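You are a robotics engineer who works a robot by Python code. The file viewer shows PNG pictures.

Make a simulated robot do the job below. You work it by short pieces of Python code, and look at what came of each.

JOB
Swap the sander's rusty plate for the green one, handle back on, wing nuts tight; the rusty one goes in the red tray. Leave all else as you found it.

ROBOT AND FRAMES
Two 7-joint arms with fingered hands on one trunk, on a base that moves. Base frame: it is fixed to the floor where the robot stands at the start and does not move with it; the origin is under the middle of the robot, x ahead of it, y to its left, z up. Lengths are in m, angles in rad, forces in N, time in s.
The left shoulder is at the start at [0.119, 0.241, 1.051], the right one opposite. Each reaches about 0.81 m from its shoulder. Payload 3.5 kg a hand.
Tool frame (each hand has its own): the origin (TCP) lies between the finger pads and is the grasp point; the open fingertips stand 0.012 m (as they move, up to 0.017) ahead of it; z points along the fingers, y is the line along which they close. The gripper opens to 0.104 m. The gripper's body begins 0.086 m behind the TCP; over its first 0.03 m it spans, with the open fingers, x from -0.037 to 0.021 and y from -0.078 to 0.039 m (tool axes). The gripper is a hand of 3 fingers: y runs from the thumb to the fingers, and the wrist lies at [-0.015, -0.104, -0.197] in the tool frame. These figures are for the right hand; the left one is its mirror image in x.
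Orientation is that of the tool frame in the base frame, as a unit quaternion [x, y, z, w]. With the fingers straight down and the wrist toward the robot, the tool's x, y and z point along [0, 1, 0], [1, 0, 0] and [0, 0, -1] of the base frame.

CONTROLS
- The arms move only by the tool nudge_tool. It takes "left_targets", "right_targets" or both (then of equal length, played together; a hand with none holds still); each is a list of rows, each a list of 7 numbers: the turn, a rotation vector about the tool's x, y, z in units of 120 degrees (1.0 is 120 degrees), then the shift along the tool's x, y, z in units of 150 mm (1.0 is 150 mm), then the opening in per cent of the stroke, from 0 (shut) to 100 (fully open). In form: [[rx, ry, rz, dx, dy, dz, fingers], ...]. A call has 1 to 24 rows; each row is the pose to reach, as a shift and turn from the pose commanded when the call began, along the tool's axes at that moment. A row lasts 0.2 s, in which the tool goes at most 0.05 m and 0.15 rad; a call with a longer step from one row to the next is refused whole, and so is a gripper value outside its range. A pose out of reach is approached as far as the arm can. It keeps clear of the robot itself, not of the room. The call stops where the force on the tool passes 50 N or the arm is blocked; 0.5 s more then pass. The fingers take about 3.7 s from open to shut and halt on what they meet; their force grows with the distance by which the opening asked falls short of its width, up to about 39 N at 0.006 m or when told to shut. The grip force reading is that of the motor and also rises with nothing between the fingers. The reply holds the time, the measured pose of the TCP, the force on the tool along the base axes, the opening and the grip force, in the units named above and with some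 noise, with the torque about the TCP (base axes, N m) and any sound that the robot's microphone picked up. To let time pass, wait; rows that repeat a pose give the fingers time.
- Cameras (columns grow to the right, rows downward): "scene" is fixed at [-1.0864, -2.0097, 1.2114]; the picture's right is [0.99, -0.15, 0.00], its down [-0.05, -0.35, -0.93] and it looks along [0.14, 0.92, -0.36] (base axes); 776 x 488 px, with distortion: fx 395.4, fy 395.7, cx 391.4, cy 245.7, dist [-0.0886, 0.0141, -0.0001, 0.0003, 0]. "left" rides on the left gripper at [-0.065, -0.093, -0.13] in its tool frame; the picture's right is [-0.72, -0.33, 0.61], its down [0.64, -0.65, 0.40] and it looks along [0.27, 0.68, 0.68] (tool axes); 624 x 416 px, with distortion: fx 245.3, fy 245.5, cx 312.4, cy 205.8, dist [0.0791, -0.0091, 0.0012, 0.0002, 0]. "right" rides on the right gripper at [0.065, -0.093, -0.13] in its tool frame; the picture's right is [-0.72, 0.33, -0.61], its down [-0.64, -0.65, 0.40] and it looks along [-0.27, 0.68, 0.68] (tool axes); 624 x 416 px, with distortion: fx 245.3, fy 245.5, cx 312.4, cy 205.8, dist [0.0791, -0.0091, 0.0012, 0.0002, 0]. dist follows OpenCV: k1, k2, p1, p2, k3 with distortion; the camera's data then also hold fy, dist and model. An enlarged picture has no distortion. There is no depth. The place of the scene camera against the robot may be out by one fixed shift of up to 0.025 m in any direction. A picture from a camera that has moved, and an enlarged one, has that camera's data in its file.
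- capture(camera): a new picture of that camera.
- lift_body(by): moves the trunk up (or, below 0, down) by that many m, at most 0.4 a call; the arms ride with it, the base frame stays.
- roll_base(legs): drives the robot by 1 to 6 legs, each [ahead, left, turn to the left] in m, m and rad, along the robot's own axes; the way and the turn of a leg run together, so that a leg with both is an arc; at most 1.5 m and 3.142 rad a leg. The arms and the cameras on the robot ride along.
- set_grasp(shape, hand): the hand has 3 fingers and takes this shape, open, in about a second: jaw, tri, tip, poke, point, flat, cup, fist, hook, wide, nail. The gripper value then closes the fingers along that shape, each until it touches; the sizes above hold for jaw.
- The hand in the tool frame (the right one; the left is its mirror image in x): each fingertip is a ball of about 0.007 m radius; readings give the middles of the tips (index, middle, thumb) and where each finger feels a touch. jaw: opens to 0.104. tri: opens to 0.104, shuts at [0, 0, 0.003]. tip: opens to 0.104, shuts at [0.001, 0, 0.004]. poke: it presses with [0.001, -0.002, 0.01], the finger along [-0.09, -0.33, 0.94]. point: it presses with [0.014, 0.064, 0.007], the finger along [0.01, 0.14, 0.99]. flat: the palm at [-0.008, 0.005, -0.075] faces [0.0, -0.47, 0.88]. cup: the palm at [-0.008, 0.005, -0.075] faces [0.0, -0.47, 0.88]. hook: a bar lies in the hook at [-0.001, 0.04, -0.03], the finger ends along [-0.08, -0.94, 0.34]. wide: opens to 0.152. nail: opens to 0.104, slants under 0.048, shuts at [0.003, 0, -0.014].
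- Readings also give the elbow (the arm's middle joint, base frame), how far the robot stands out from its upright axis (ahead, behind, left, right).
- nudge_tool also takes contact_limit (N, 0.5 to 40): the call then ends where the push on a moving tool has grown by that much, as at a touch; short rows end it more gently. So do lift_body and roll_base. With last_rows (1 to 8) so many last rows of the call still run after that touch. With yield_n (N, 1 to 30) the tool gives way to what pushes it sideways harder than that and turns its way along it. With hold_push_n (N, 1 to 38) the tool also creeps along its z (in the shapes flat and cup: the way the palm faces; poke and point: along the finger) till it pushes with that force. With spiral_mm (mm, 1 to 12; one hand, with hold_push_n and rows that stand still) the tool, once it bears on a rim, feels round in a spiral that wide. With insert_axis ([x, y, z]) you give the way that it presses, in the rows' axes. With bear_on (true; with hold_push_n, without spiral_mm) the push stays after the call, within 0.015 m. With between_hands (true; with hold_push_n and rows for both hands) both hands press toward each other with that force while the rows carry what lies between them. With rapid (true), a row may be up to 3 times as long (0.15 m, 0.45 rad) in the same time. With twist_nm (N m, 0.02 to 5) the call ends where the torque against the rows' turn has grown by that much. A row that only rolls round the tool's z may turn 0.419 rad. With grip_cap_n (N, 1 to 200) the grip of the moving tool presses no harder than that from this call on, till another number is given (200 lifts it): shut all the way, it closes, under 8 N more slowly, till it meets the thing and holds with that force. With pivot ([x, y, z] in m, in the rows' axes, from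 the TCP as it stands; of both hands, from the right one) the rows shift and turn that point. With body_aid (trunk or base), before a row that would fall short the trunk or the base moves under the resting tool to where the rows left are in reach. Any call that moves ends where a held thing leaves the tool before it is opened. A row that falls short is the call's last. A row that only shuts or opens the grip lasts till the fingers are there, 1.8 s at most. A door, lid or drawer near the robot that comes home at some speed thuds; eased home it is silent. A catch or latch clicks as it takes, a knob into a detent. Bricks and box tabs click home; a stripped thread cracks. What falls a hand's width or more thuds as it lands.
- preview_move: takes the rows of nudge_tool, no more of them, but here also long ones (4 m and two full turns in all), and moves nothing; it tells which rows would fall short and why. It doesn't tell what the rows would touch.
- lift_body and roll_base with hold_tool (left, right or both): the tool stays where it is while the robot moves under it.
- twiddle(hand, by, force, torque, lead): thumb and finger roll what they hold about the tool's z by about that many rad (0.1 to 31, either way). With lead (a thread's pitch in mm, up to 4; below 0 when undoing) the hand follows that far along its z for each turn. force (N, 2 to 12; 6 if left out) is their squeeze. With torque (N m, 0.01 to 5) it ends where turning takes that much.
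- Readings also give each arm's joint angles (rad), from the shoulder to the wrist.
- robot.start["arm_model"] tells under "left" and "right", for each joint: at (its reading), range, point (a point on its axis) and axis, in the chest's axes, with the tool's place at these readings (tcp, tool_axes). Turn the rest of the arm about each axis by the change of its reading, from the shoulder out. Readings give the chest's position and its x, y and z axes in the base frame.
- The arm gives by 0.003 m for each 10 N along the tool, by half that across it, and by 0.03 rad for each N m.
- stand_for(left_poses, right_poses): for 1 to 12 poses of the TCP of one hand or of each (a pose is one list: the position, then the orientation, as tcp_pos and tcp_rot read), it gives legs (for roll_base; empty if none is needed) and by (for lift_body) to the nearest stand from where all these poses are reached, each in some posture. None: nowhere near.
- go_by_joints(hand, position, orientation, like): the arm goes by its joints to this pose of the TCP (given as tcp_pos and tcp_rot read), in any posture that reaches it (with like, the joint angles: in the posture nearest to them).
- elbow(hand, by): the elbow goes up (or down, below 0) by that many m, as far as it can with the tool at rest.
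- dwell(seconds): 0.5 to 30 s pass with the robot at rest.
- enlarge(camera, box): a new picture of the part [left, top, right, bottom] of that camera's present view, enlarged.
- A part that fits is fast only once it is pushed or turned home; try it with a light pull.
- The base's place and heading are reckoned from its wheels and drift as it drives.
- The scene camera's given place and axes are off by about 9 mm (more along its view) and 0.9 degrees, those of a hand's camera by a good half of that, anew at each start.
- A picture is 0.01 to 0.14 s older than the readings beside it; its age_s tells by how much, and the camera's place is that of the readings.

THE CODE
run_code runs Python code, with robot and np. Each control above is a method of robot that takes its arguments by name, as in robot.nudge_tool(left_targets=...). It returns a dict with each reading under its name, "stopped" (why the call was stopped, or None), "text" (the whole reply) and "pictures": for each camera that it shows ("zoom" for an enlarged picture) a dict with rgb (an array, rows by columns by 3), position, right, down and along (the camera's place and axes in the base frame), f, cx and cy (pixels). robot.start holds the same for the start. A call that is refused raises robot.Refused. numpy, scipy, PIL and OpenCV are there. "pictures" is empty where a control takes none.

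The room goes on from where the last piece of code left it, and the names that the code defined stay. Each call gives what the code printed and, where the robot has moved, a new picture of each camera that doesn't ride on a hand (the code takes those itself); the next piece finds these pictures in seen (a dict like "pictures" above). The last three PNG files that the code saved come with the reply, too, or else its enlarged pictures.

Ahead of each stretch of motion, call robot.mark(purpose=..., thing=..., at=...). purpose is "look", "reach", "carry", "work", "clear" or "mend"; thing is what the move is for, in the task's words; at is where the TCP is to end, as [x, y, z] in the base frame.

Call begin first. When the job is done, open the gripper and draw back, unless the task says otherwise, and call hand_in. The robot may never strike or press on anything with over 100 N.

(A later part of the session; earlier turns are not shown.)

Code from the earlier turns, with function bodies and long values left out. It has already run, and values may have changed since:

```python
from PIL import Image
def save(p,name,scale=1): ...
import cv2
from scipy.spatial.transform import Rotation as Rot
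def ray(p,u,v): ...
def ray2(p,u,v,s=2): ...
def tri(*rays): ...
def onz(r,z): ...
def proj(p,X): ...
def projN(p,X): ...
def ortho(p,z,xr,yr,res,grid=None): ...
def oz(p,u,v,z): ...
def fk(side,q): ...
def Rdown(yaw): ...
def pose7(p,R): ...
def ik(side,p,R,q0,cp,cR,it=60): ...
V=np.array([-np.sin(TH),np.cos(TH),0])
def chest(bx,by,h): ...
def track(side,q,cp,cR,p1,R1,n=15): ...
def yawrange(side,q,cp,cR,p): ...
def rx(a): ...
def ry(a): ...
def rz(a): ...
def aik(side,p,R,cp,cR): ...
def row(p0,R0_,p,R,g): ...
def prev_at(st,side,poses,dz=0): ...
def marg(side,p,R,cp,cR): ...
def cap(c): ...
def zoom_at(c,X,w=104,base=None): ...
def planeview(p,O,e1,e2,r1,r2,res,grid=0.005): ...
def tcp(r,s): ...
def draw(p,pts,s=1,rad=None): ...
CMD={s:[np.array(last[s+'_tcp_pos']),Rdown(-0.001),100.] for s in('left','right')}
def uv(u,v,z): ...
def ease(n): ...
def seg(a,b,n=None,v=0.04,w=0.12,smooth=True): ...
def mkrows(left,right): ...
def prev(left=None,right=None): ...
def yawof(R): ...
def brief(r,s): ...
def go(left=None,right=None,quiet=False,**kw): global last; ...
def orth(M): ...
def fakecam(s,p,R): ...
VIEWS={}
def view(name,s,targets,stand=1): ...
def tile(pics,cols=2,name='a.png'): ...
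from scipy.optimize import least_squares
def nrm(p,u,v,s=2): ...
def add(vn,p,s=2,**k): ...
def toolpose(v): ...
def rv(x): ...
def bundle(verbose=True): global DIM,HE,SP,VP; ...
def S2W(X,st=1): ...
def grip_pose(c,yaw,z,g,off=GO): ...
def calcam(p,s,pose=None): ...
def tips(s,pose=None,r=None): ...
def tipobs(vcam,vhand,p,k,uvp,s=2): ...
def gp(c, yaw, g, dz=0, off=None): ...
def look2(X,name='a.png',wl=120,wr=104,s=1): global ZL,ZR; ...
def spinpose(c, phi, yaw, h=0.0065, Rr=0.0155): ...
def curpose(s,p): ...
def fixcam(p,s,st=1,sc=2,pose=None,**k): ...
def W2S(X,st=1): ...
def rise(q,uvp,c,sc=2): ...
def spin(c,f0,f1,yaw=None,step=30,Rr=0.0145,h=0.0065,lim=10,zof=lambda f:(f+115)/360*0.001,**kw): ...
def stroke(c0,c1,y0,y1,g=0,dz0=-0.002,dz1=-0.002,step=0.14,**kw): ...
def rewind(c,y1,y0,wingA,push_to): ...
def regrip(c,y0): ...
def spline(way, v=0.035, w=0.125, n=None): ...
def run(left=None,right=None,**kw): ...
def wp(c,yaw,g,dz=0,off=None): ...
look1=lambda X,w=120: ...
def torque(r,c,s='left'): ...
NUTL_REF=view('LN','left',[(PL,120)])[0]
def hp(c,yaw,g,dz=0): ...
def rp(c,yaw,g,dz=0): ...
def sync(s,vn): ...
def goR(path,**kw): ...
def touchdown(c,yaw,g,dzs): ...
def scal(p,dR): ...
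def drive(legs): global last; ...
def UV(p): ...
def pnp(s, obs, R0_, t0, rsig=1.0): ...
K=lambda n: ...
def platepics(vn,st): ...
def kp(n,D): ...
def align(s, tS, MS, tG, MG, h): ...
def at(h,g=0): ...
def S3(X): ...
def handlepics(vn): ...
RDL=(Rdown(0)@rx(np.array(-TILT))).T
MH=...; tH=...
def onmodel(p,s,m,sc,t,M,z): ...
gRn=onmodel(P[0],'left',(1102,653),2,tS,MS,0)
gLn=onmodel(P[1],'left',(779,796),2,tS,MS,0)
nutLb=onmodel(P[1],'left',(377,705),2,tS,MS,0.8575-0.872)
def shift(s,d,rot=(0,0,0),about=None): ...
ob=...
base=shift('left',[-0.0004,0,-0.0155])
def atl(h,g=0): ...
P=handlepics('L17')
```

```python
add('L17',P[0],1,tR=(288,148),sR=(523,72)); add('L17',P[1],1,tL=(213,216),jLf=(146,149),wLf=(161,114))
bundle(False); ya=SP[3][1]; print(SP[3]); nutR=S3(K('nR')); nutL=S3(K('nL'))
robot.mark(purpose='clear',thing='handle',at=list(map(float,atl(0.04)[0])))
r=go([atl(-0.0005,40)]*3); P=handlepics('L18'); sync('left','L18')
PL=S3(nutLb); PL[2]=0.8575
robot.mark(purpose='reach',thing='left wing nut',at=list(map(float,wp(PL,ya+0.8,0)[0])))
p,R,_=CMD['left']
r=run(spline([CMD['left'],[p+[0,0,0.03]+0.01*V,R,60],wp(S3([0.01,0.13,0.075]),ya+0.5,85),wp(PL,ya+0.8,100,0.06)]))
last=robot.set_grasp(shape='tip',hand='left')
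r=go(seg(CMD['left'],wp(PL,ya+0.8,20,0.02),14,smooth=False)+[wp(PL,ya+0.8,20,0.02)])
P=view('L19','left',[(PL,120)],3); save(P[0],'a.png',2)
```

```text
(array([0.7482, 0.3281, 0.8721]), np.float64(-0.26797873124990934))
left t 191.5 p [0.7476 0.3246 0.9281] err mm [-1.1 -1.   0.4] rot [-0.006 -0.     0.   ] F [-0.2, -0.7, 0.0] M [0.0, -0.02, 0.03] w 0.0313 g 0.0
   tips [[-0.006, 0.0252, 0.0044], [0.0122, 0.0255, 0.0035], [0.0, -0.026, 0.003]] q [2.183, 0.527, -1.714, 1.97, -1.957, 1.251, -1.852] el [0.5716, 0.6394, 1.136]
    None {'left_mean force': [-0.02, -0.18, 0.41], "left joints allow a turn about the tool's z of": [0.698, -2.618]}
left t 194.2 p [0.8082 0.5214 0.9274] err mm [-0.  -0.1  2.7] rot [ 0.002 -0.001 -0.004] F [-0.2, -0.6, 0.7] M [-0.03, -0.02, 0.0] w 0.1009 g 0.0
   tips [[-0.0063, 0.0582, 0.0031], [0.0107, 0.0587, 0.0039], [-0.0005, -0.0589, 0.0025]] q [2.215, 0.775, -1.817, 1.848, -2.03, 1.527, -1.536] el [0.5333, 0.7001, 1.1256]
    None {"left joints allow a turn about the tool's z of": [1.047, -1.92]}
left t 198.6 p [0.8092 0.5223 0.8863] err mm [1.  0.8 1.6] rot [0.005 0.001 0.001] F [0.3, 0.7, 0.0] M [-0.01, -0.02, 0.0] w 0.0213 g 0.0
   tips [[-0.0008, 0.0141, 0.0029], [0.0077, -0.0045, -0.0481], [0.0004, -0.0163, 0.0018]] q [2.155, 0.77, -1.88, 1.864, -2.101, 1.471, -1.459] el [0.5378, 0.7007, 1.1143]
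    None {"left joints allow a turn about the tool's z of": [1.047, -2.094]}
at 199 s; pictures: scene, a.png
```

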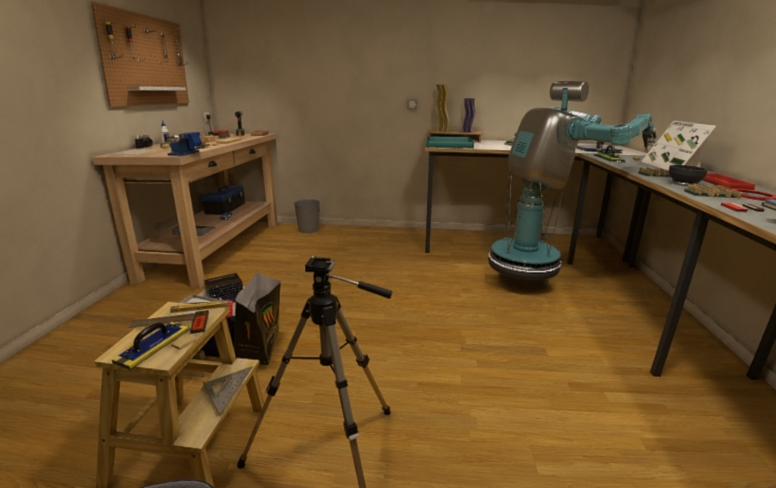

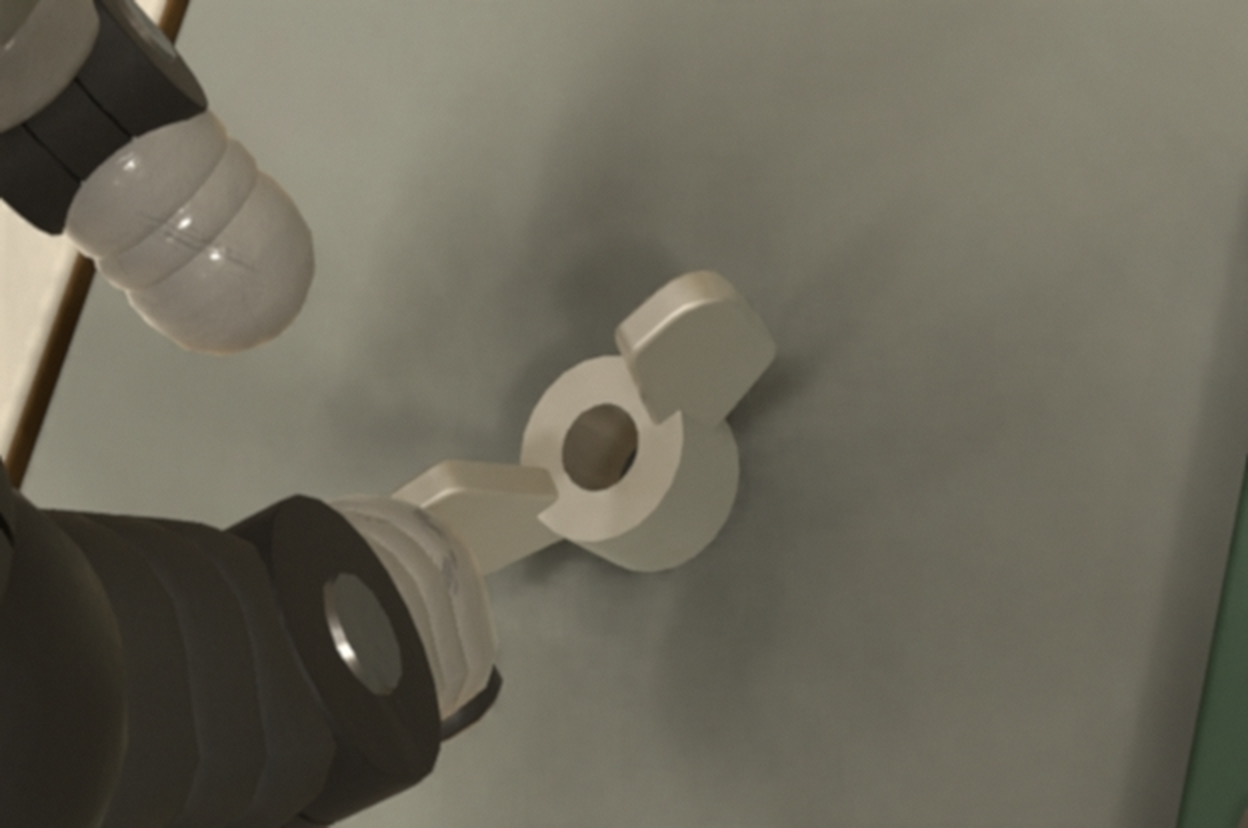

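```python
WPOLY=np.array([(4.56,0),(7.8,8.5),(8.4,8.95),(13.3,9.1),(14.8,8.5),(15.8,6.6),(14.6,-1.9),(6.9,-4.9)])/1000
def nutlines():
    t=np.linspace(0,2*np.pi,41); c=lambda r,z: np.c_[r*np.cos(t),r*np.sin(t),0*t+z]
    out=[c(0.0032,0),c(0.00705,0),c(0.00705,-0.0082)]
    for sg in(1,-1):
        for b in(-0.0015,0.0015): out.append(np.c_[0*WPOLY[:,0]+b,sg*WPOLY[:,0],WPOLY[:,1]])
    return out
def overlay(q,t,M,s=2):
    im=cv2.resize(np.asarray(q['rgb']).astype(np.uint8),None,fx=s,fy=s,interpolation=cv2.INTER_CUBIC)
    for L in nutlines():
        u,v=projN(q,t+L@M.T); cv2.polylines(im,[np.round(np.c_[(u+0.5)*s-0.5,(v+0.5)*s-0.5]).astype(np.int32)],False,(255,0,0),1)
    return im
def nut_flat(q,hole,jA,jB,z,sc=2):
    c=onz(ray2(q,*hole,sc),z); d=onz(ray2(q,*jA,sc),z)-onz(ray2(q,*jB,sc),z); return c,np.arctan2(-d[0],d[1]),np.linalg.norm(d)
tp=toolpose(VIEWS['L19']); q=calcam(P[0],'left',tp)
c,yw,w=nut_flat(q,(600,447),(538,516),(683,410),0.8575); print(c,PL,yw-ya,w)
Image.fromarray(overlay(q,c,rz(np.array(yw)))).save('b.png')
sync('left','L19'); PL=c
r=go(seg(CMD['left'],wp(PL,yw,20,0.0),3),contact_limit=3); i0=look1(PL); tile([i0,NUTL_REF])
```

```text
[0.814  0.512  0.8575] [0.8145 0.5117 0.8575] 0.771484110411037 0.01378810008366895
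left t 200.4 p [0.8079 0.5222 0.865 ] err mm [-0.1  0.2  0.3] rot [ 0.004 -0.002  0.001] F [0.9, -0.1, -0.2] M [-0.01, 0.03, -0.06] w 0.0216 g 0.1
   tips [[-0.0003, 0.0175, 0.0039], [0.0082, -0.0041, -0.0468], [0.0001, -0.0176, 0.0032]] q [2.117, 0.782, -1.897, 1.881, -2.149, 1.429, -1.456] el [0.539, 0.7044, 1.1027]
    None {"left joints allow a turn about the tool's z of": [1.047, -2.269]}
at 200 s; pictures: scene, b.png, a.png
```

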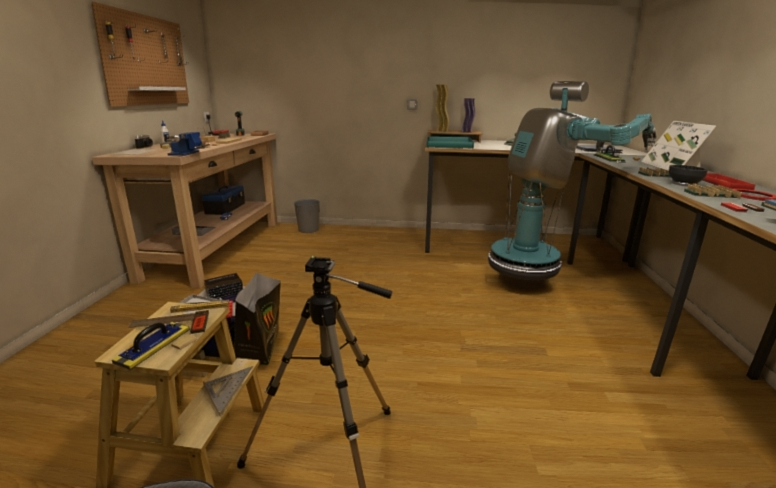

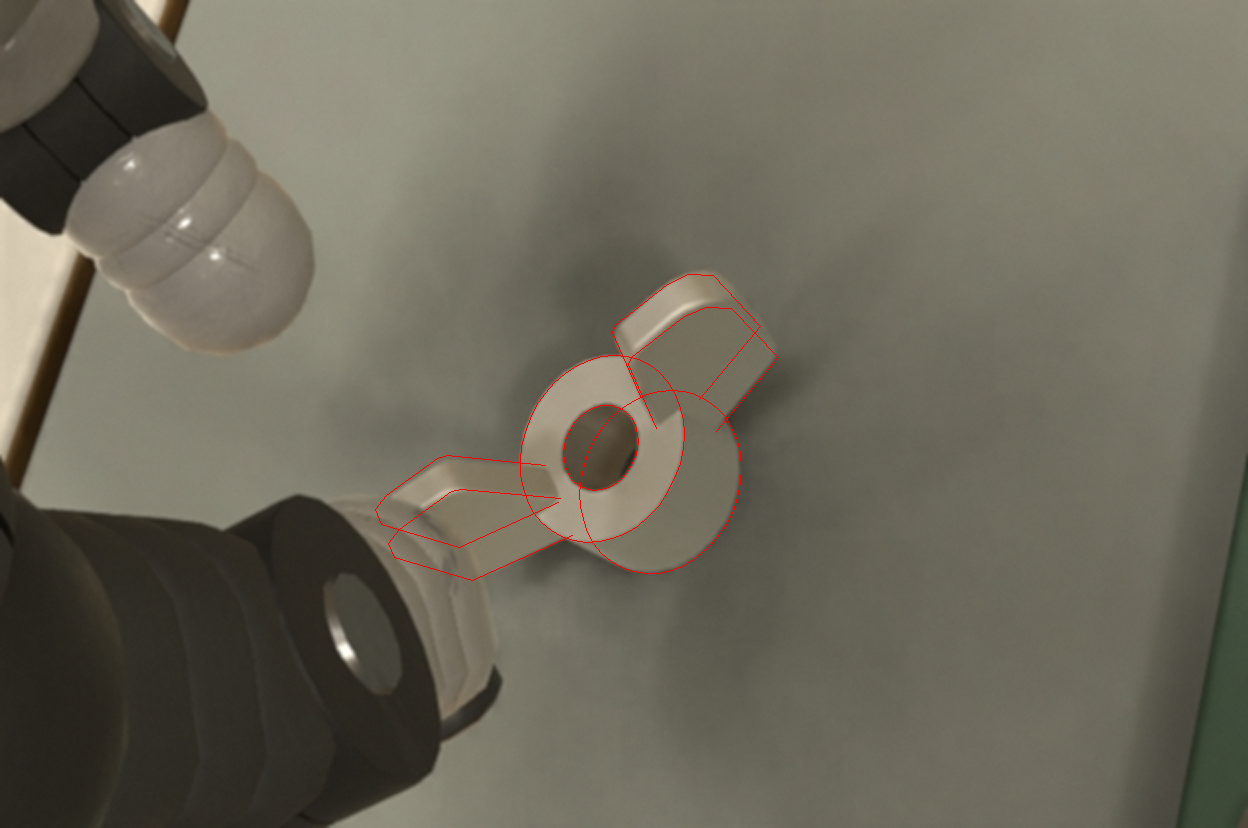

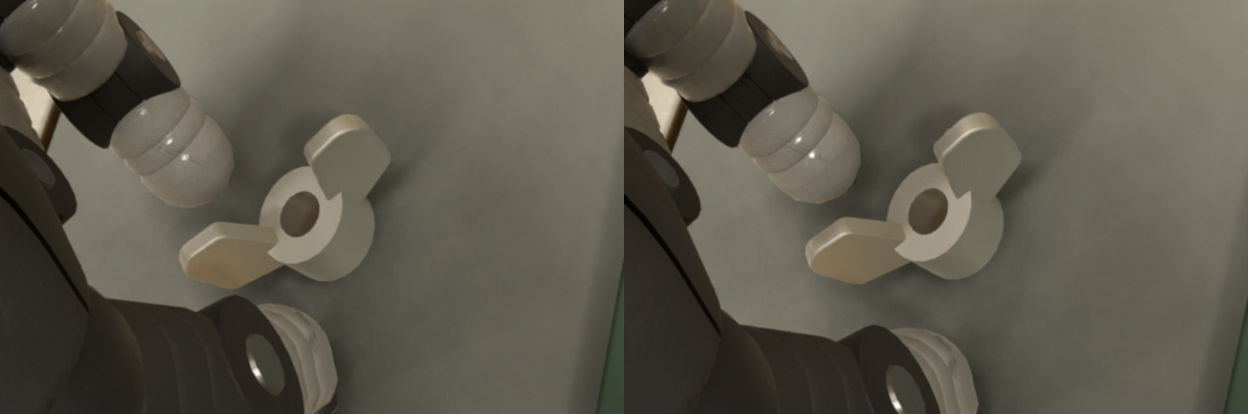

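```python
r=go([wp(PL,yw,0,0.0)]*4,grip_cap_n=7); i0=look1(PL)
robot.mark(purpose='carry',thing='left wing nut',at=list(map(float,wp(nutL,ya+1.1,0,0.004)[0])))
r=go([wp(PL,yw,0,d) for d in(0.003,0.008)]); i1=look1(PL+[0,0,0.008]); save(i1,'b.png',2); tile([i0,i1])
```

```text
left t 202.3 p [0.8078 0.5223 0.8651] err mm [-0.2  0.3  0.4] rot [ 0.004 -0.002  0.001] F [0.6, 0.0, -0.3] M [-0.03, 0.01, -0.03] w 0.0001 g 2.7
   tips [[-0.0011, 0.0064, 0.0037], [0.0079, -0.0034, -0.0547], [-0.0006, -0.0068, 0.0028]] q [2.119, 0.782, -1.897, 1.881, -2.149, 1.429, -1.456] el [0.539, 0.7044, 1.1027]
    None {'left_mean force': [0.08, 0.15, 0.12], 'left_touch': [[-0.0014, 0.0022, 0.0039], None, [-0.0011, -0.0024, 0.0041]], "left joints allow a turn about the tool's z of": [1.047, -2.269]}
left t 203.1 p [0.8089 0.5203 0.8734] err mm [ 0.9 -1.7  0.7] rot [ 0.004 -0.002  0.001] F [-0.3, -0.1, -0.2] M [-0.04, 0.0, 0.0] w 0.0001 g 3.4
   tips [[-0.0011, 0.0064, 0.0037], [0.0076, -0.0039, -0.0546], [-0.0006, -0.0068, 0.0028]] q [2.131, 0.784, -1.888, 1.88, -2.133, 1.438, -1.468] el [0.5378, 0.7039, 1.1082]
    None {'left_touch': [[-0.0001, 0.0011, 0.0035], None, [-0.0011, -0.0016, 0.0037]], "left joints allow a turn about the tool's z of": [1.047, -2.269]}
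at 203 s; pictures: scene, b.png, a.png
```

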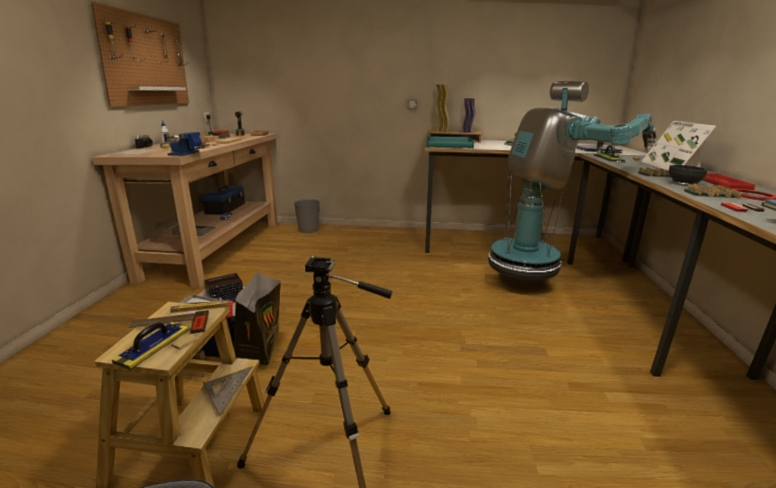

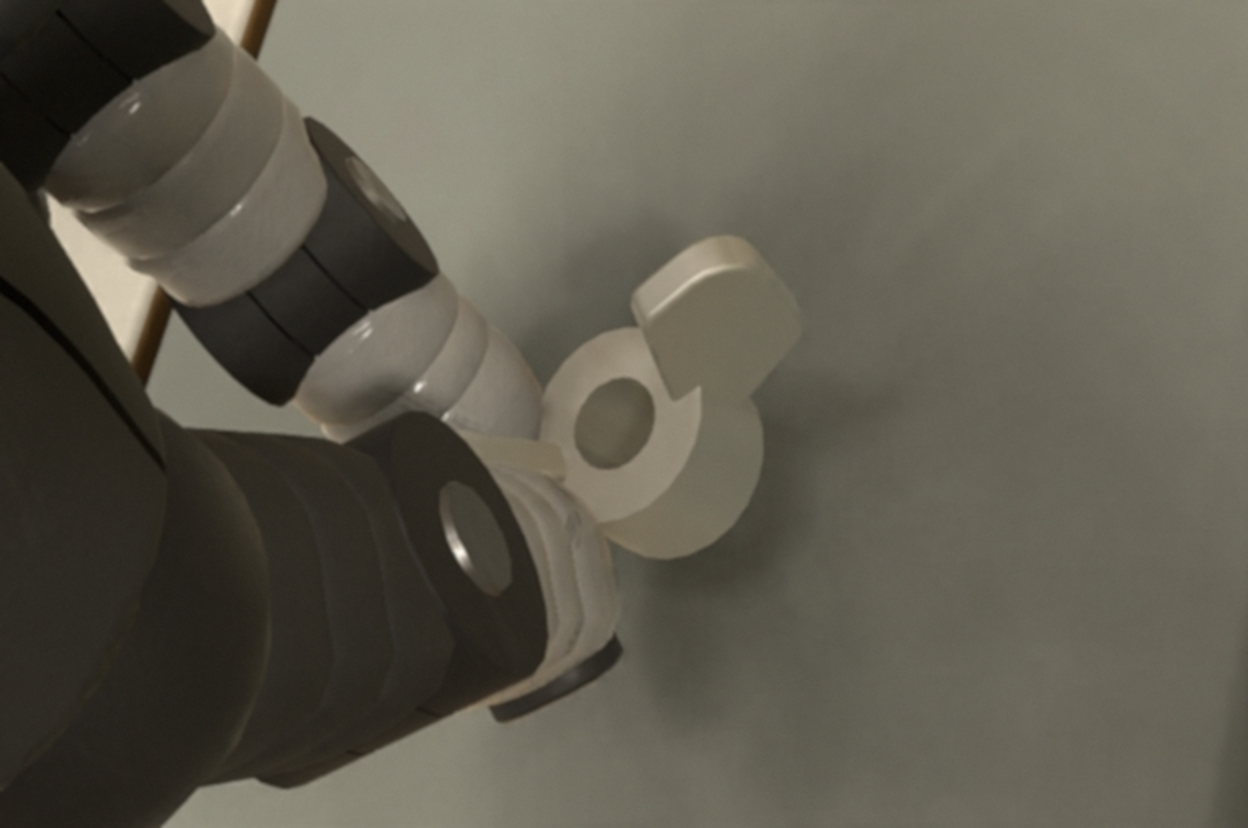

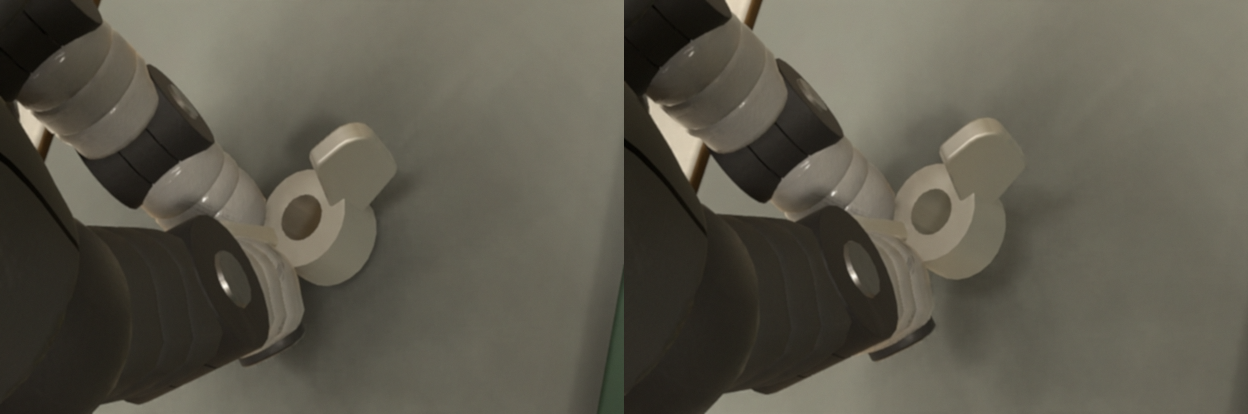

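```python
from scipy.ndimage import map_coordinates,gaussian_filter
def toolcam(p,s):
    q=dict(p); C=HE[s][1]; q.update(position=HE[s][0],right=C[:,0],down=C[:,1],along=C[:,2]); return q
def nutfit(q,t,M,zsig=0.0005,rsig=0.15,zax=None,R=8):
    # edge fit of hole, top rim, bottom rim and free wing; q,t,M in one frame
    g=gaussian_filter(np.asarray(q['rgb']).astype(float),(0.8,0.8,0)); t0,M0=t.copy(),M.copy(); zax=M0[:,2] if zax is None else zax
    for it,rad in enumerate((R,R*0.6,3,2)):
        cam=M.T@(q['position']-t); a0=np.arctan2(cam[1],cam[0]); X=[];Tn=[]
        def arc(r,z,aa):
            for a in aa: X.append([r*np.cos(a),r*np.sin(a),z]); Tn.append([-np.sin(a),np.cos(a),0])
        arc(0.00315,0,np.linspace(0,6.28,30,endpoint=False)); arc(0.007,0,np.r_[np.linspace(-0.6,1.0,14),np.linspace(2.6,4.4,14)]); arc(0.007,-0.0082,a0+np.linspace(-1.2,0.7,24))
        for b,(i,j) in((-0.0015,(6,7)),(0.0013,(2,3))):
            for s_ in np.linspace(0.2,0.8,6):
                w=WPOLY[i]+s_*(WPOLY[j]-WPOLY[i]); d=WPOLY[j]-WPOLY[i]; X.append([b,-w[0],w[1]+(0.0002 if b>0 else 0)]); Tn.append(np.array([0,-d[0],d[1]])/np.linalg.norm(d))
        X=np.array(X);Tn=np.array(Tn); pr=lambda Y,t,M: np.stack(projN(q,t+Y@M.T),1)
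        p0=pr(X,t,M); d=pr(X+1e-4*Tn,t,M)-p0; n=np.c_[-d[:,1],d[:,0]]; n/=np.linalg.norm(n,axis=1)[:,None]
        ss=np.arange(-rad,rad+0.01,0.1); P_=p0[:,None]+ss[None,:,None]*n[:,None]
        sm=lambda P_: np.stack([map_coordinates(g[...,c],[P_[...,1],P_[...,0]],order=1,mode='nearest') for c in range(3)],-1)
        G=np.linalg.norm(sm(P_+0.8*n[:,None])-sm(P_-0.8*n[:,None]),axis=-1); k=G.argmax(1); m=p0+ss[k][:,None]*n; w=np.clip(G.max(1)/8,0,1)
        def f(x):
            t1=t+x[:3];M1=rv(x[3:])@M; e=w*((pr(X,t1,M1)-m)*n).sum(1)/0.7
            return np.r_[e/(1+e*e/4)**0.25,(t1-t0)@zax/zsig*3,Rot.from_matrix(M1@M0.T).as_rotvec()/rsig]
        r=least_squares(f,np.zeros(6),x_scale=0.001); t=t+r.x[:3]; M=rv(r.x[3:])@M
    print('  nutfit median px',round(float(np.median(np.abs(r.fun[:-4])))*0.7,2)); return t,M
q=toolcam(i1,'left'); o,d=ray2(q,615,423); t0=o+d*(0.0074-o[2])/d[2]
tN,MN=nutfit(q,t0,RDL); print(tN,Rot.from_matrix(MN@RDL.T).as_rotvec())
ov1=overlay(q,tN,MN,1)
q=toolcam(i0,'left'); o,d=ray(q,302,218); t0=o+d*(0.0074-o[2])/d[2]
tN0,MN0=nutfit(q,t0,RDL); print('on bench',tN0,Rot.from_matrix(MN0@RDL.T).as_rotvec())
YS=1.1
way=[CMD['left'],wp(PL-0.005*V,yw+0.05,0,0.035,tN),wp(S3([0.004,0.13,0.031]),ya+1.0,0,0,tN),wp(nutL,ya+YS,0,0.011,tN)]
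r=run(spline(way,v=0.018))
P=view('L20','left',[(nutL+[0,0,0.003],120)],3); save(P[0],'a.png',2); tile([ov1,overlay(q,tN0,MN0,1)],2,'b.png')
```

```text
nutfit median px 0.25
[-0.0119  0.      0.0074] [-0.0175  0.0279  0.0551]
  nutfit median px 0.28
on bench [-0.0118 -0.      0.0074] [-0.0005  0.0264  0.0551]
left t 205.4 p [0.7623 0.4293 0.9083] err mm [-2.6 -0.1  1.5] rot [ 0.004 -0.002 -0.009] F [0.2, 0.0, -0.6] M [-0.02, 0.0, 0.0] w 0.0001 g 3.2
   tips [[-0.0011, 0.0064, 0.0037], [0.0076, -0.0039, -0.0546], [-0.0006, -0.0068, 0.0028]] q [2.234, 0.436, -1.868, 1.84, -1.855, 1.766, -0.986] el [0.5778, 0.6118, 1.1493]
    None {'left_touch': [[-0.0013, 0.0023, 0.0041], None, [-0.0019, -0.0017, 0.0039]], "left joints allow a turn about the tool's z of": [1.571, -4.363]}
at 205 s; pictures: scene, a.png, b.png
```

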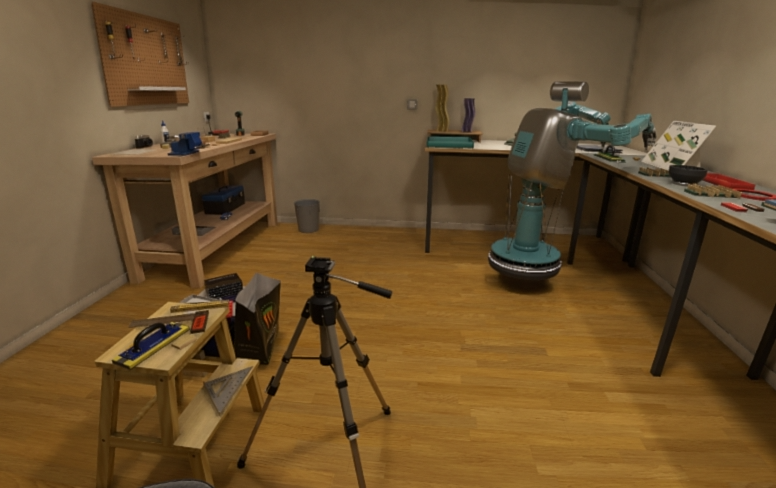

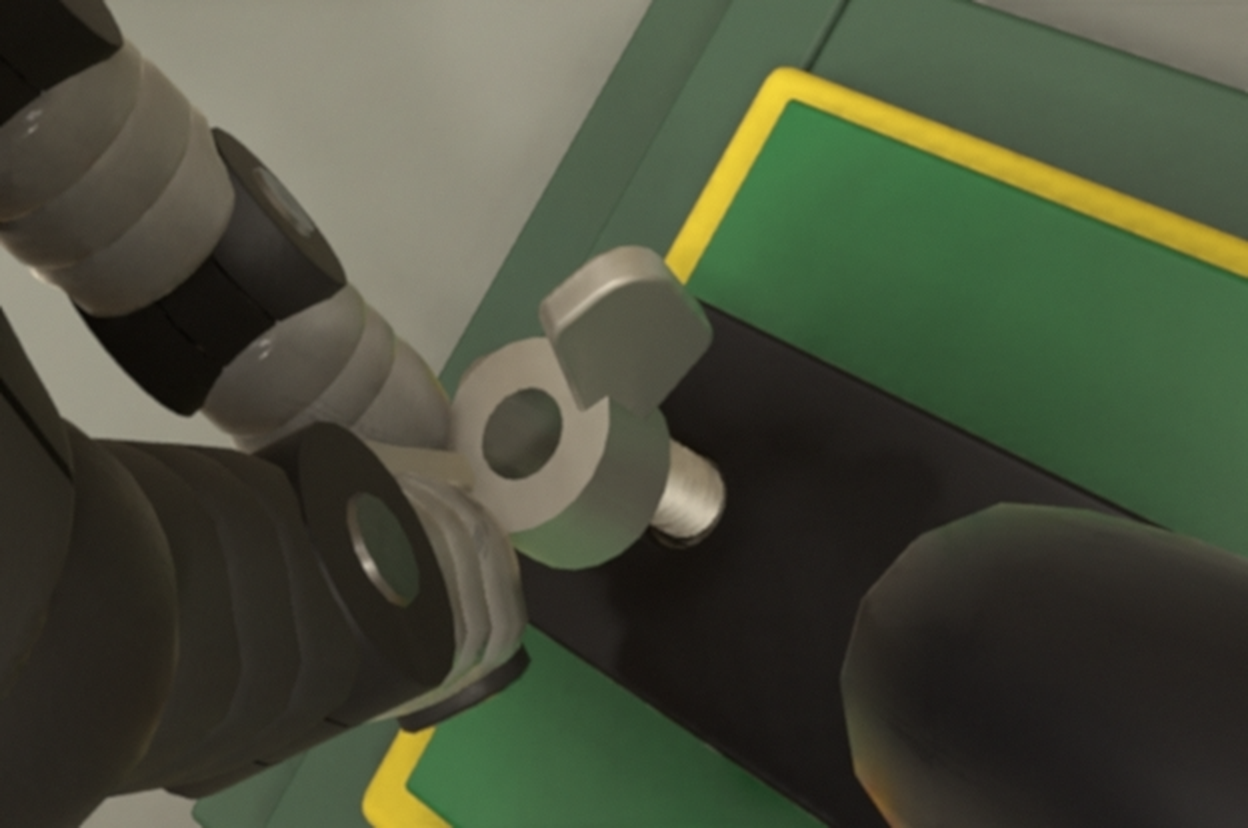

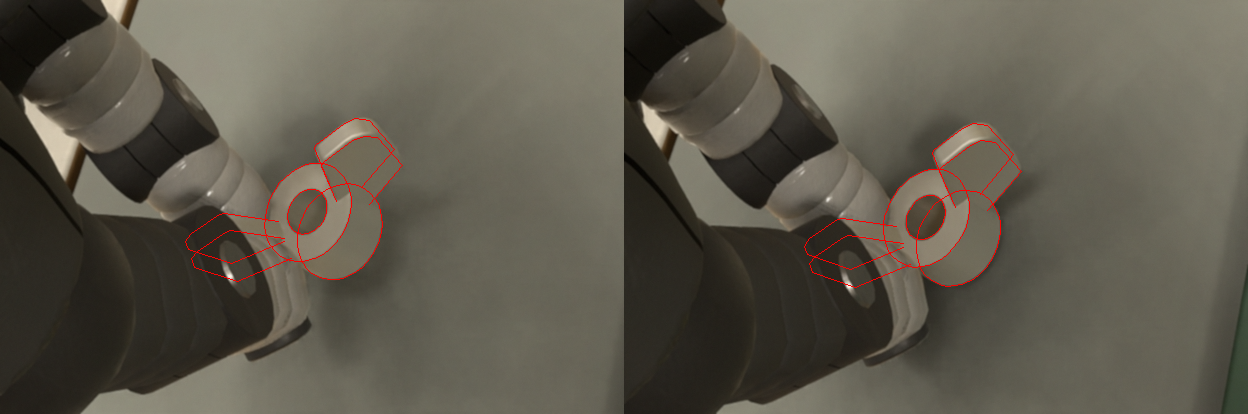

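```python
gLf=np.array([0.0322,0.1128,0]); gRf=np.array([0.0318,-0.1142,0])
def sander_in_tool(vn,obs,rs=0.002):
    tp=toolpose(VIEWS[vn]); t0=tp[1].T@(SP[3][0]-tp[0]); M0=tp[1].T@rz(np.array(ya))
    def f(x):
        out=[]
        for p,m,sc,X in obs:
            Y=HE['left'][1].T@(rv(x[3:])@(M0@np.array(X)+t0)+x[:3]-HE['left'][0]); out.append((Y[:2]/Y[2]-nrm(p,*m,sc))*p['f']/1.0)
        return np.r_[np.concatenate(out),x[3:]/rs,x[:3]/0.0008]
    r=least_squares(f,np.zeros(6),x_scale=0.001); print('  res',np.round(r.fun[:-6],1),'shift',r.x)
    return rv(r.x[3:])@t0+r.x[:3],rv(r.x[3:])@M0
def studdraw(im,q,tS,MS,n,s=2):
    t=np.linspace(0,6.29,40)
    for rr,z in((0.003,DIM['fh']),(0.003,DIM['st']-0.0009),(0.0021,DIM['st'])):
        L=np.c_[rr*np.cos(t),rr*np.sin(t),0*t+z]+K('h'+n); u,v=projN(q,tS+L@MS.T); cv2.polylines(im,[np.round(np.c_[(u+0.5)*s-0.5,(v+0.5)*s-0.5]).astype(np.int32)],False,(0,255,255),1)
    return im
tS,MS=sander_in_tool('L20',[(P[0],(791,99),2,gLf),(P[0],(407,787),2,gLn),(P[0],(686,496),2,K('gL'))])
q=toolcam(P[0],'left'); tN,MN=nutfit(q,tN,MN); print(tN)
def report(n):
    b=MS.T@(tN+MN@np.array([0,0,-0.0082])-tS)-K('g'+n); print('nut base vs stud (u,v,height over foot) mm',b*1000,'axis',MS.T@MN[:,2]); return b
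b=report('L')
im=studdraw(overlay(q,tN,MN),q,tS,MS,'L'); Image.fromarray(im[200:650,380:900]).resize((1040,900)).save('a.png')
```

```text
res [ 0.8  1.2  1.5  0.1 -1.9 -1.2] shift [ 0.0003 -0.0003 -0.0012 -0.0009  0.0005  0.0001]
  nutfit median px 0.31
[-0.0119  0.      0.0073]
nut base vs stud (u,v,height over foot) mm [-2.2405 -0.5022 11.5321] axis [ 0.0248 -0.0378  0.999 ]
at 205 s; pictures: a.png
```

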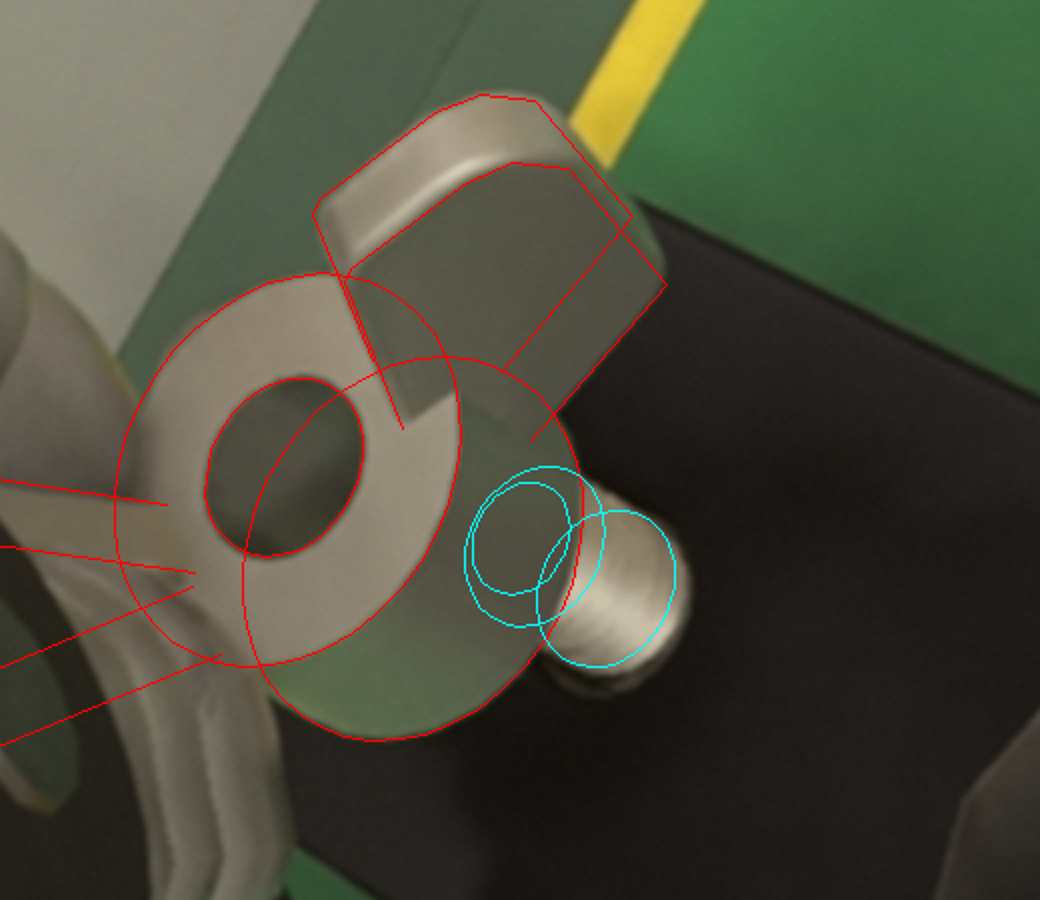

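```python
def trackpt(p0,m,sc,p1,guess,h=14,sr=22):
    u,v=(np.array(m)+0.5)/sc-0.5; k=p1['f']/p0['f']
    A=np.array([[1/k,0,u-h/k],[0,1/k,v-h/k]]); T_=cv2.warpAffine(np.asarray(p0['rgb']).astype(np.float32),A,(2*h+1,2*h+1),flags=cv2.INTER_CUBIC|cv2.WARP_INVERSE_MAP,borderMode=cv2.BORDER_REPLICATE)
    I=cv2.getRectSubPix(np.asarray(p1['rgb']).astype(np.float32),(2*(h+sr)+1,)*2,tuple(map(float,guess)))
    C=cv2.matchTemplate(I,T_,cv2.TM_CCOEFF_NORMED); j,i=np.unravel_index(C.argmax(),C.shape); i=np.clip(i,1,2*sr-1); j=np.clip(j,1,2*sr-1)
    dx=0.5*(C[j,i-1]-C[j,i+1])/(C[j,i-1]-2*C[j,i]+C[j,i+1]); dy=0.5*(C[j-1,i]-C[j+1,i])/(C[j-1,i]-2*C[j,i]+C[j+1,i])
    print('  match',round(float(C.max()),3),i-sr,j-sr); return np.array(guess)+[i-sr+dx,j-sr+dy]
MARKS=[(P[0],m,2,onmodel(P[0],'left',m,2,tS,MS,0)) for m in((791,99),(407,787))]; print([m[3] for m in MARKS])
def remeasure(vn,n):
    global tS,MS,tN,MN,P
    c=nutL if n=='L' else nutR
    P=view(vn,'left',[(c+[0,0,0.003],120)]+[(S3(m[3]),120) for m in MARKS],3); tp=toolpose(VIEWS[vn]); ob=[]
    for (p0,m,sc,X),p1 in zip(MARKS,P[1:]): ob.append((p1,trackpt(p0,m,sc,p1,proj(calcam(p1,'left',tp),S3(X))),1,X))
    tS,MS=sander_in_tool(vn,ob); q=toolcam(P[0],'left'); tN,MN=nutfit(q,tN,MN); print('  nut in hand',tN,Rot.from_matrix(MN@RDL.T).as_rotvec())
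    b=report(n); return b,studdraw(overlay(q,tN,MN,1),q,tS,MS,n,1)
r=go([shift('left',[0.0022,0.0005,-0.002]),shift('left',[0.0022,0.0005,-0.0043])],contact_limit=2)
b,im=remeasure('L21','L'); tile([im,P[0]])
```

```text
[array([0.0323, 0.1131, 0.    ]), array([-0.0309,  0.1129,  0.    ])]
left t 206.1 p [0.7659 0.4277 0.9039] err mm [-1.2 -1.6  1.4] rot [ 0.003  0.001 -0.   ] F [-0.2, -0.7, -0.5] M [0.0, 0.02, 0.03] w 0.0001 g 3.1
   tips [[-0.0011, 0.0081, 0.0056], [0.0076, -0.0039, -0.0546], [-0.0006, -0.0068, 0.0028]] q [2.222, 0.428, -1.873, 1.82, -1.862, 1.761, -0.984] el [0.5807, 0.6117, 1.1426]
    None {'left_touch': [[-0.0007, 0.0027, 0.0044], None, [-0.0009, -0.0004, 0.0046]], "left joints allow a turn about the tool's z of": [1.571, -4.363]}
  match 0.991 -2 -4
  match 0.994 -2 -3
  res [-0.   0.4  0.1 -0.2] shift [-0.0002  0.0004 -0.0006 -0.0002 -0.0001 -0.0001]
  nutfit median px 0.4
  nut in hand [-0.0119  0.0005  0.0074] [0.0028 0.0355 0.0384]
nut base vs stud (u,v,height over foot) mm [1.2865 0.0666 6.7915] axis [ 0.0361 -0.0173  0.9992]
at 206 s; pictures: scene, a.png
```

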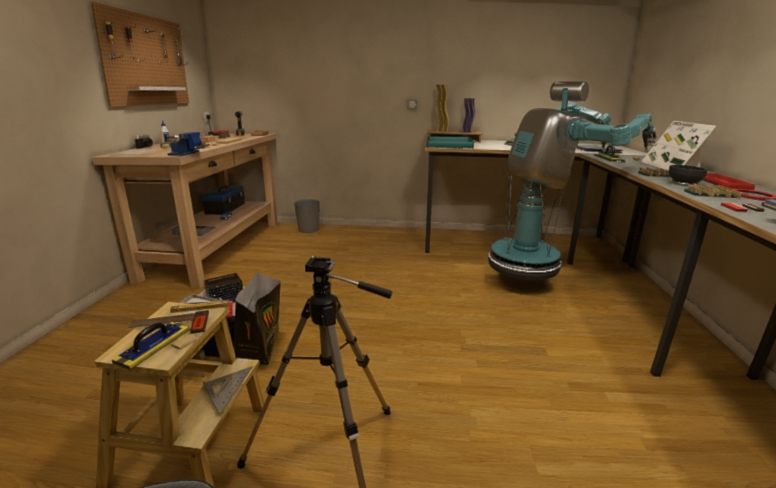

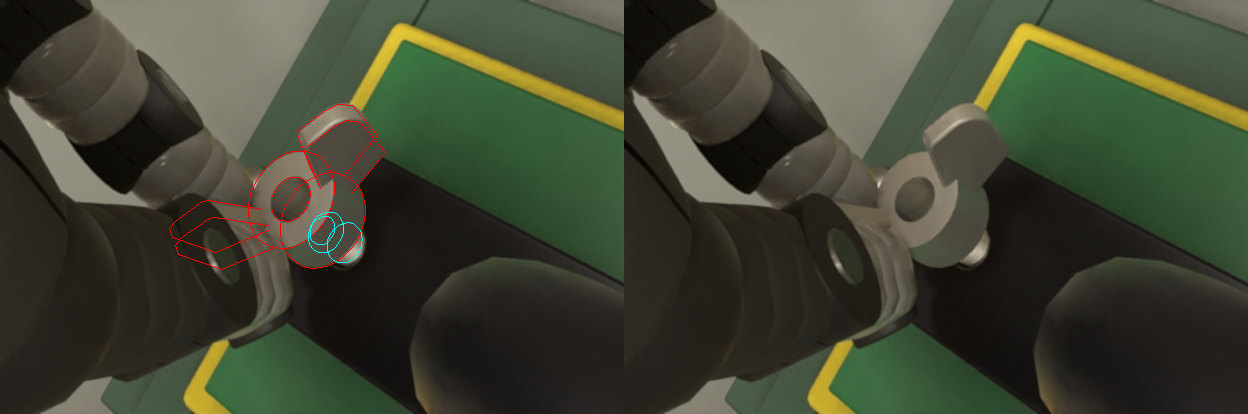

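```python
r=go([shift('left',[-0.0008,0,-0.0006])])
b,im=remeasure('L22','L'); tile([im,P[0]])
```

```text
left t 206.5 p [0.7659 0.4282 0.9026] err mm [-0.4 -1.3  0.7] rot [ 0.003  0.001 -0.   ] F [-0.6, 0.4, -0.2] M [0.0, -0.01, 0.0] w 0.0001 g 3.0
   tips [[-0.0011, 0.0081, 0.0056], [0.0076, -0.0039, -0.0546], [-0.0006, -0.0068, 0.0028]] q [2.222, 0.429, -1.873, 1.826, -1.862, 1.763, -0.981] el [0.5807, 0.6117, 1.1426]
    None {'left_touch': [[-0.001, 0.0018, 0.0041], None, [-0.001, -0.0014, 0.0046]], "left joints allow a turn about the tool's z of": [1.571, -4.363]}
  match 0.993 1 -6
  match 0.995 1 -6
  res [ 0.   0.3 -0.1 -0.1] shift [-0.0007  0.0005 -0.0003 -0.0002 -0.0003 -0.0001]
  nutfit median px 0.39
  nut in hand [-0.0119  0.0004  0.0074] [0.0046 0.0319 0.0395]
nut base vs stud (u,v,height over foot) mm [0.4398 0.0053 6.4389] axis [ 0.0326 -0.0147  0.9994]
at 207 s; pictures: scene, a.png
```

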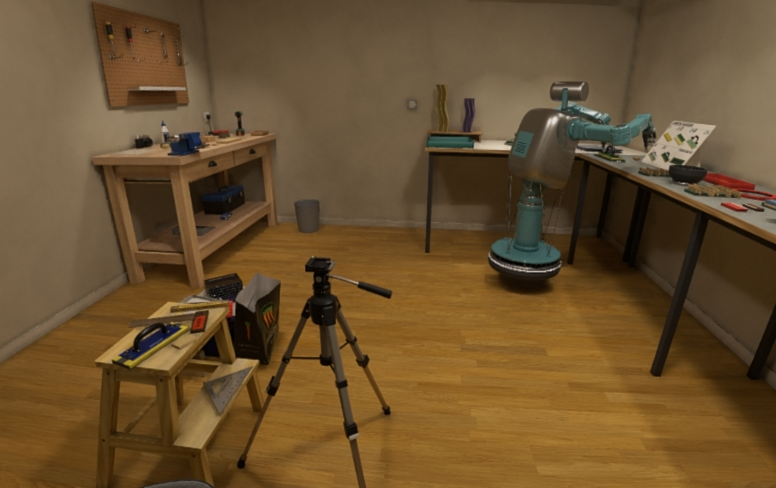

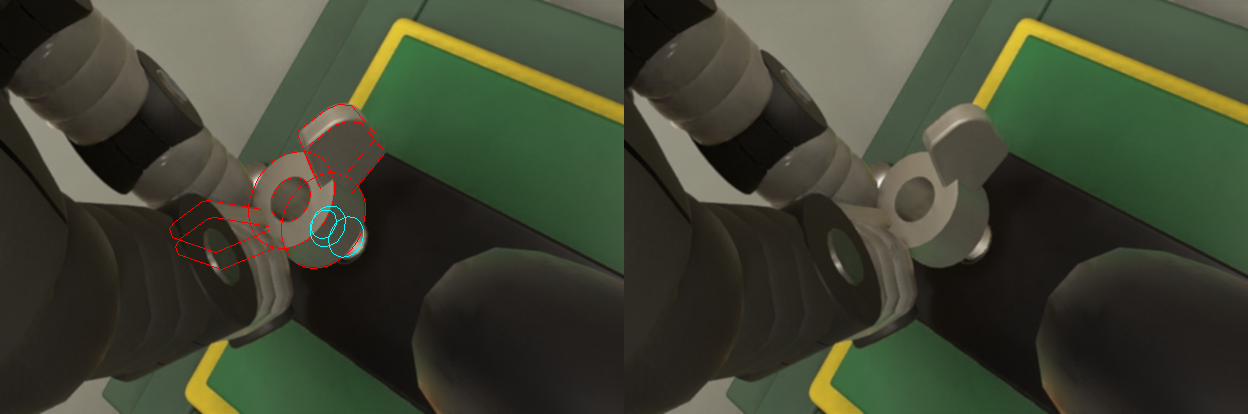

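```python
r=go([shift('left',[-0.0003,0,-0.0012])]+[shift('left',[-0.0003,0,-0.0024])]*3)
b,im=remeasure('L23','L'); tile([im,P[0]])
```

```text
left t 207.5 p [0.7645 0.4296 0.899 ] err mm [-1.5  0.1 -0.5] rot [ 0.003  0.001 -0.   ] F [0.2, 0.9, -0.4] M [-0.02, -0.01, 0.01] w 0.0001 g 3.3
   tips [[-0.0008, 0.007, 0.0039], [0.0076, -0.0039, -0.0546], [-0.0006, -0.0068, 0.0028]] q [2.218, 0.431, -1.874, 1.831, -1.866, 1.761, -0.974] el [0.5847, 0.6097, 1.143]
    None {'left_mean force': [0.2, 0.06, -0.88], 'left_touch': [[-0.0003, 0.0028, 0.0037], None, [-0.0007, -0.0009, 0.005]], "left joints allow a turn about the tool's z of": [1.571, -4.363]}
  match 0.99 -6 2
  match 0.99 -6 1
  res [ 0.1 -0.2  0.1  0.1] shift [ 0.0008  0.0002 -0.0003 -0.      0.0002 -0.0001]
  nutfit median px 0.27
  nut in hand [-0.0119  0.0006  0.0073] [-0.0053  0.0056  0.0373]
nut base vs stud (u,v,height over foot) mm [-0.0446  0.207   3.5313] axis [ 0.0056 -0.0117  0.9999]
at 208 s; pictures: scene, a.png
```

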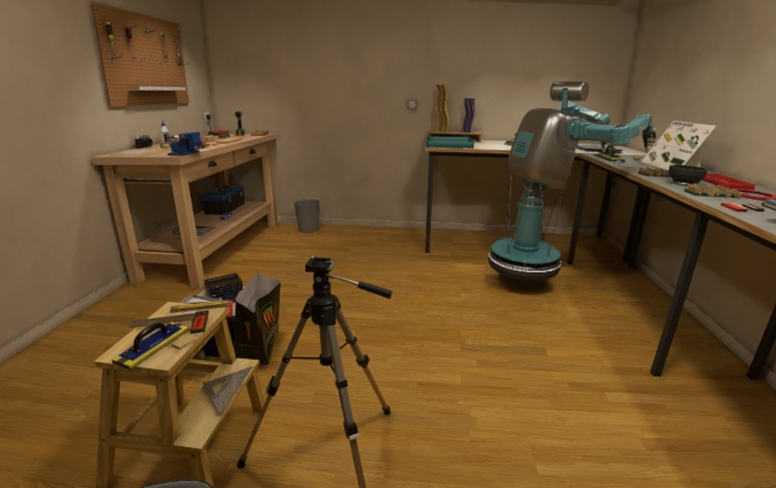

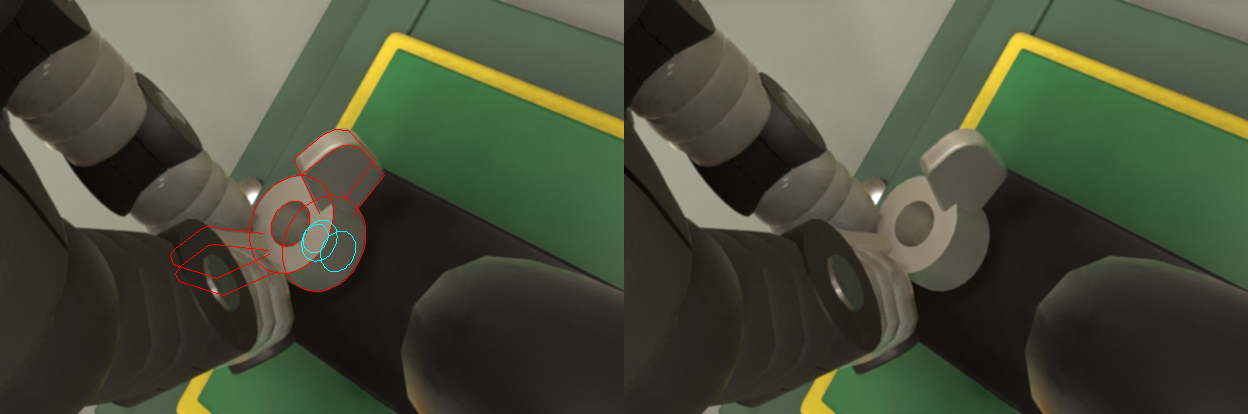

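```python
robot.mark(purpose='work',thing='left wing nut (screw on)',at=list(map(float,CMD['left'][0])))
def turn(da,dz=0.0,step=0.14,**kw):
    A=CMD['left'][0]+CMD['left'][1]@tN; n=int(np.ceil(abs(da)/step))
    return go([shift('left',[0,0,(dz+da/6283)*i/n],(0,0,da*i/n),A) for i in range(1,n+1)],quiet=True,**kw)
ims=[]
for da,dz in((-0.42,-0.0007),(-0.42,0),(-0.5,0)):
    r=turn(da,dz); print(round(yawof(CMD['left'][1])-ya,2),torque(r,nutL),r['left_grasp_force'],r['left_fingertips'][::2],r['stopped']); ims.append(look1(nutL))
    if r['stopped']: break
tile(ims)
```

```text
0.68 (0.015, 0.02, array([-1.7,  0.6,  1.3])) 3.6 [[-0.0008, 0.0067, 0.005], [-0.0018, -0.0072, 0.0026]] None
0.26 (0.027, 0.02, array([-2.2, -0.2, -0.9])) 7.0 [[-0.0003, 0.0063, 0.0035], [-0.0018, -0.0072, 0.0026]] None
-0.24 (0.026, 0.01, array([-1.6,  1.7, -1.7])) 7.3 [[-0.0022, 0.0056, 0.0043], [-0.0007, -0.0081, 0.0026]] None
at 211 s; pictures: scene, a.png
```

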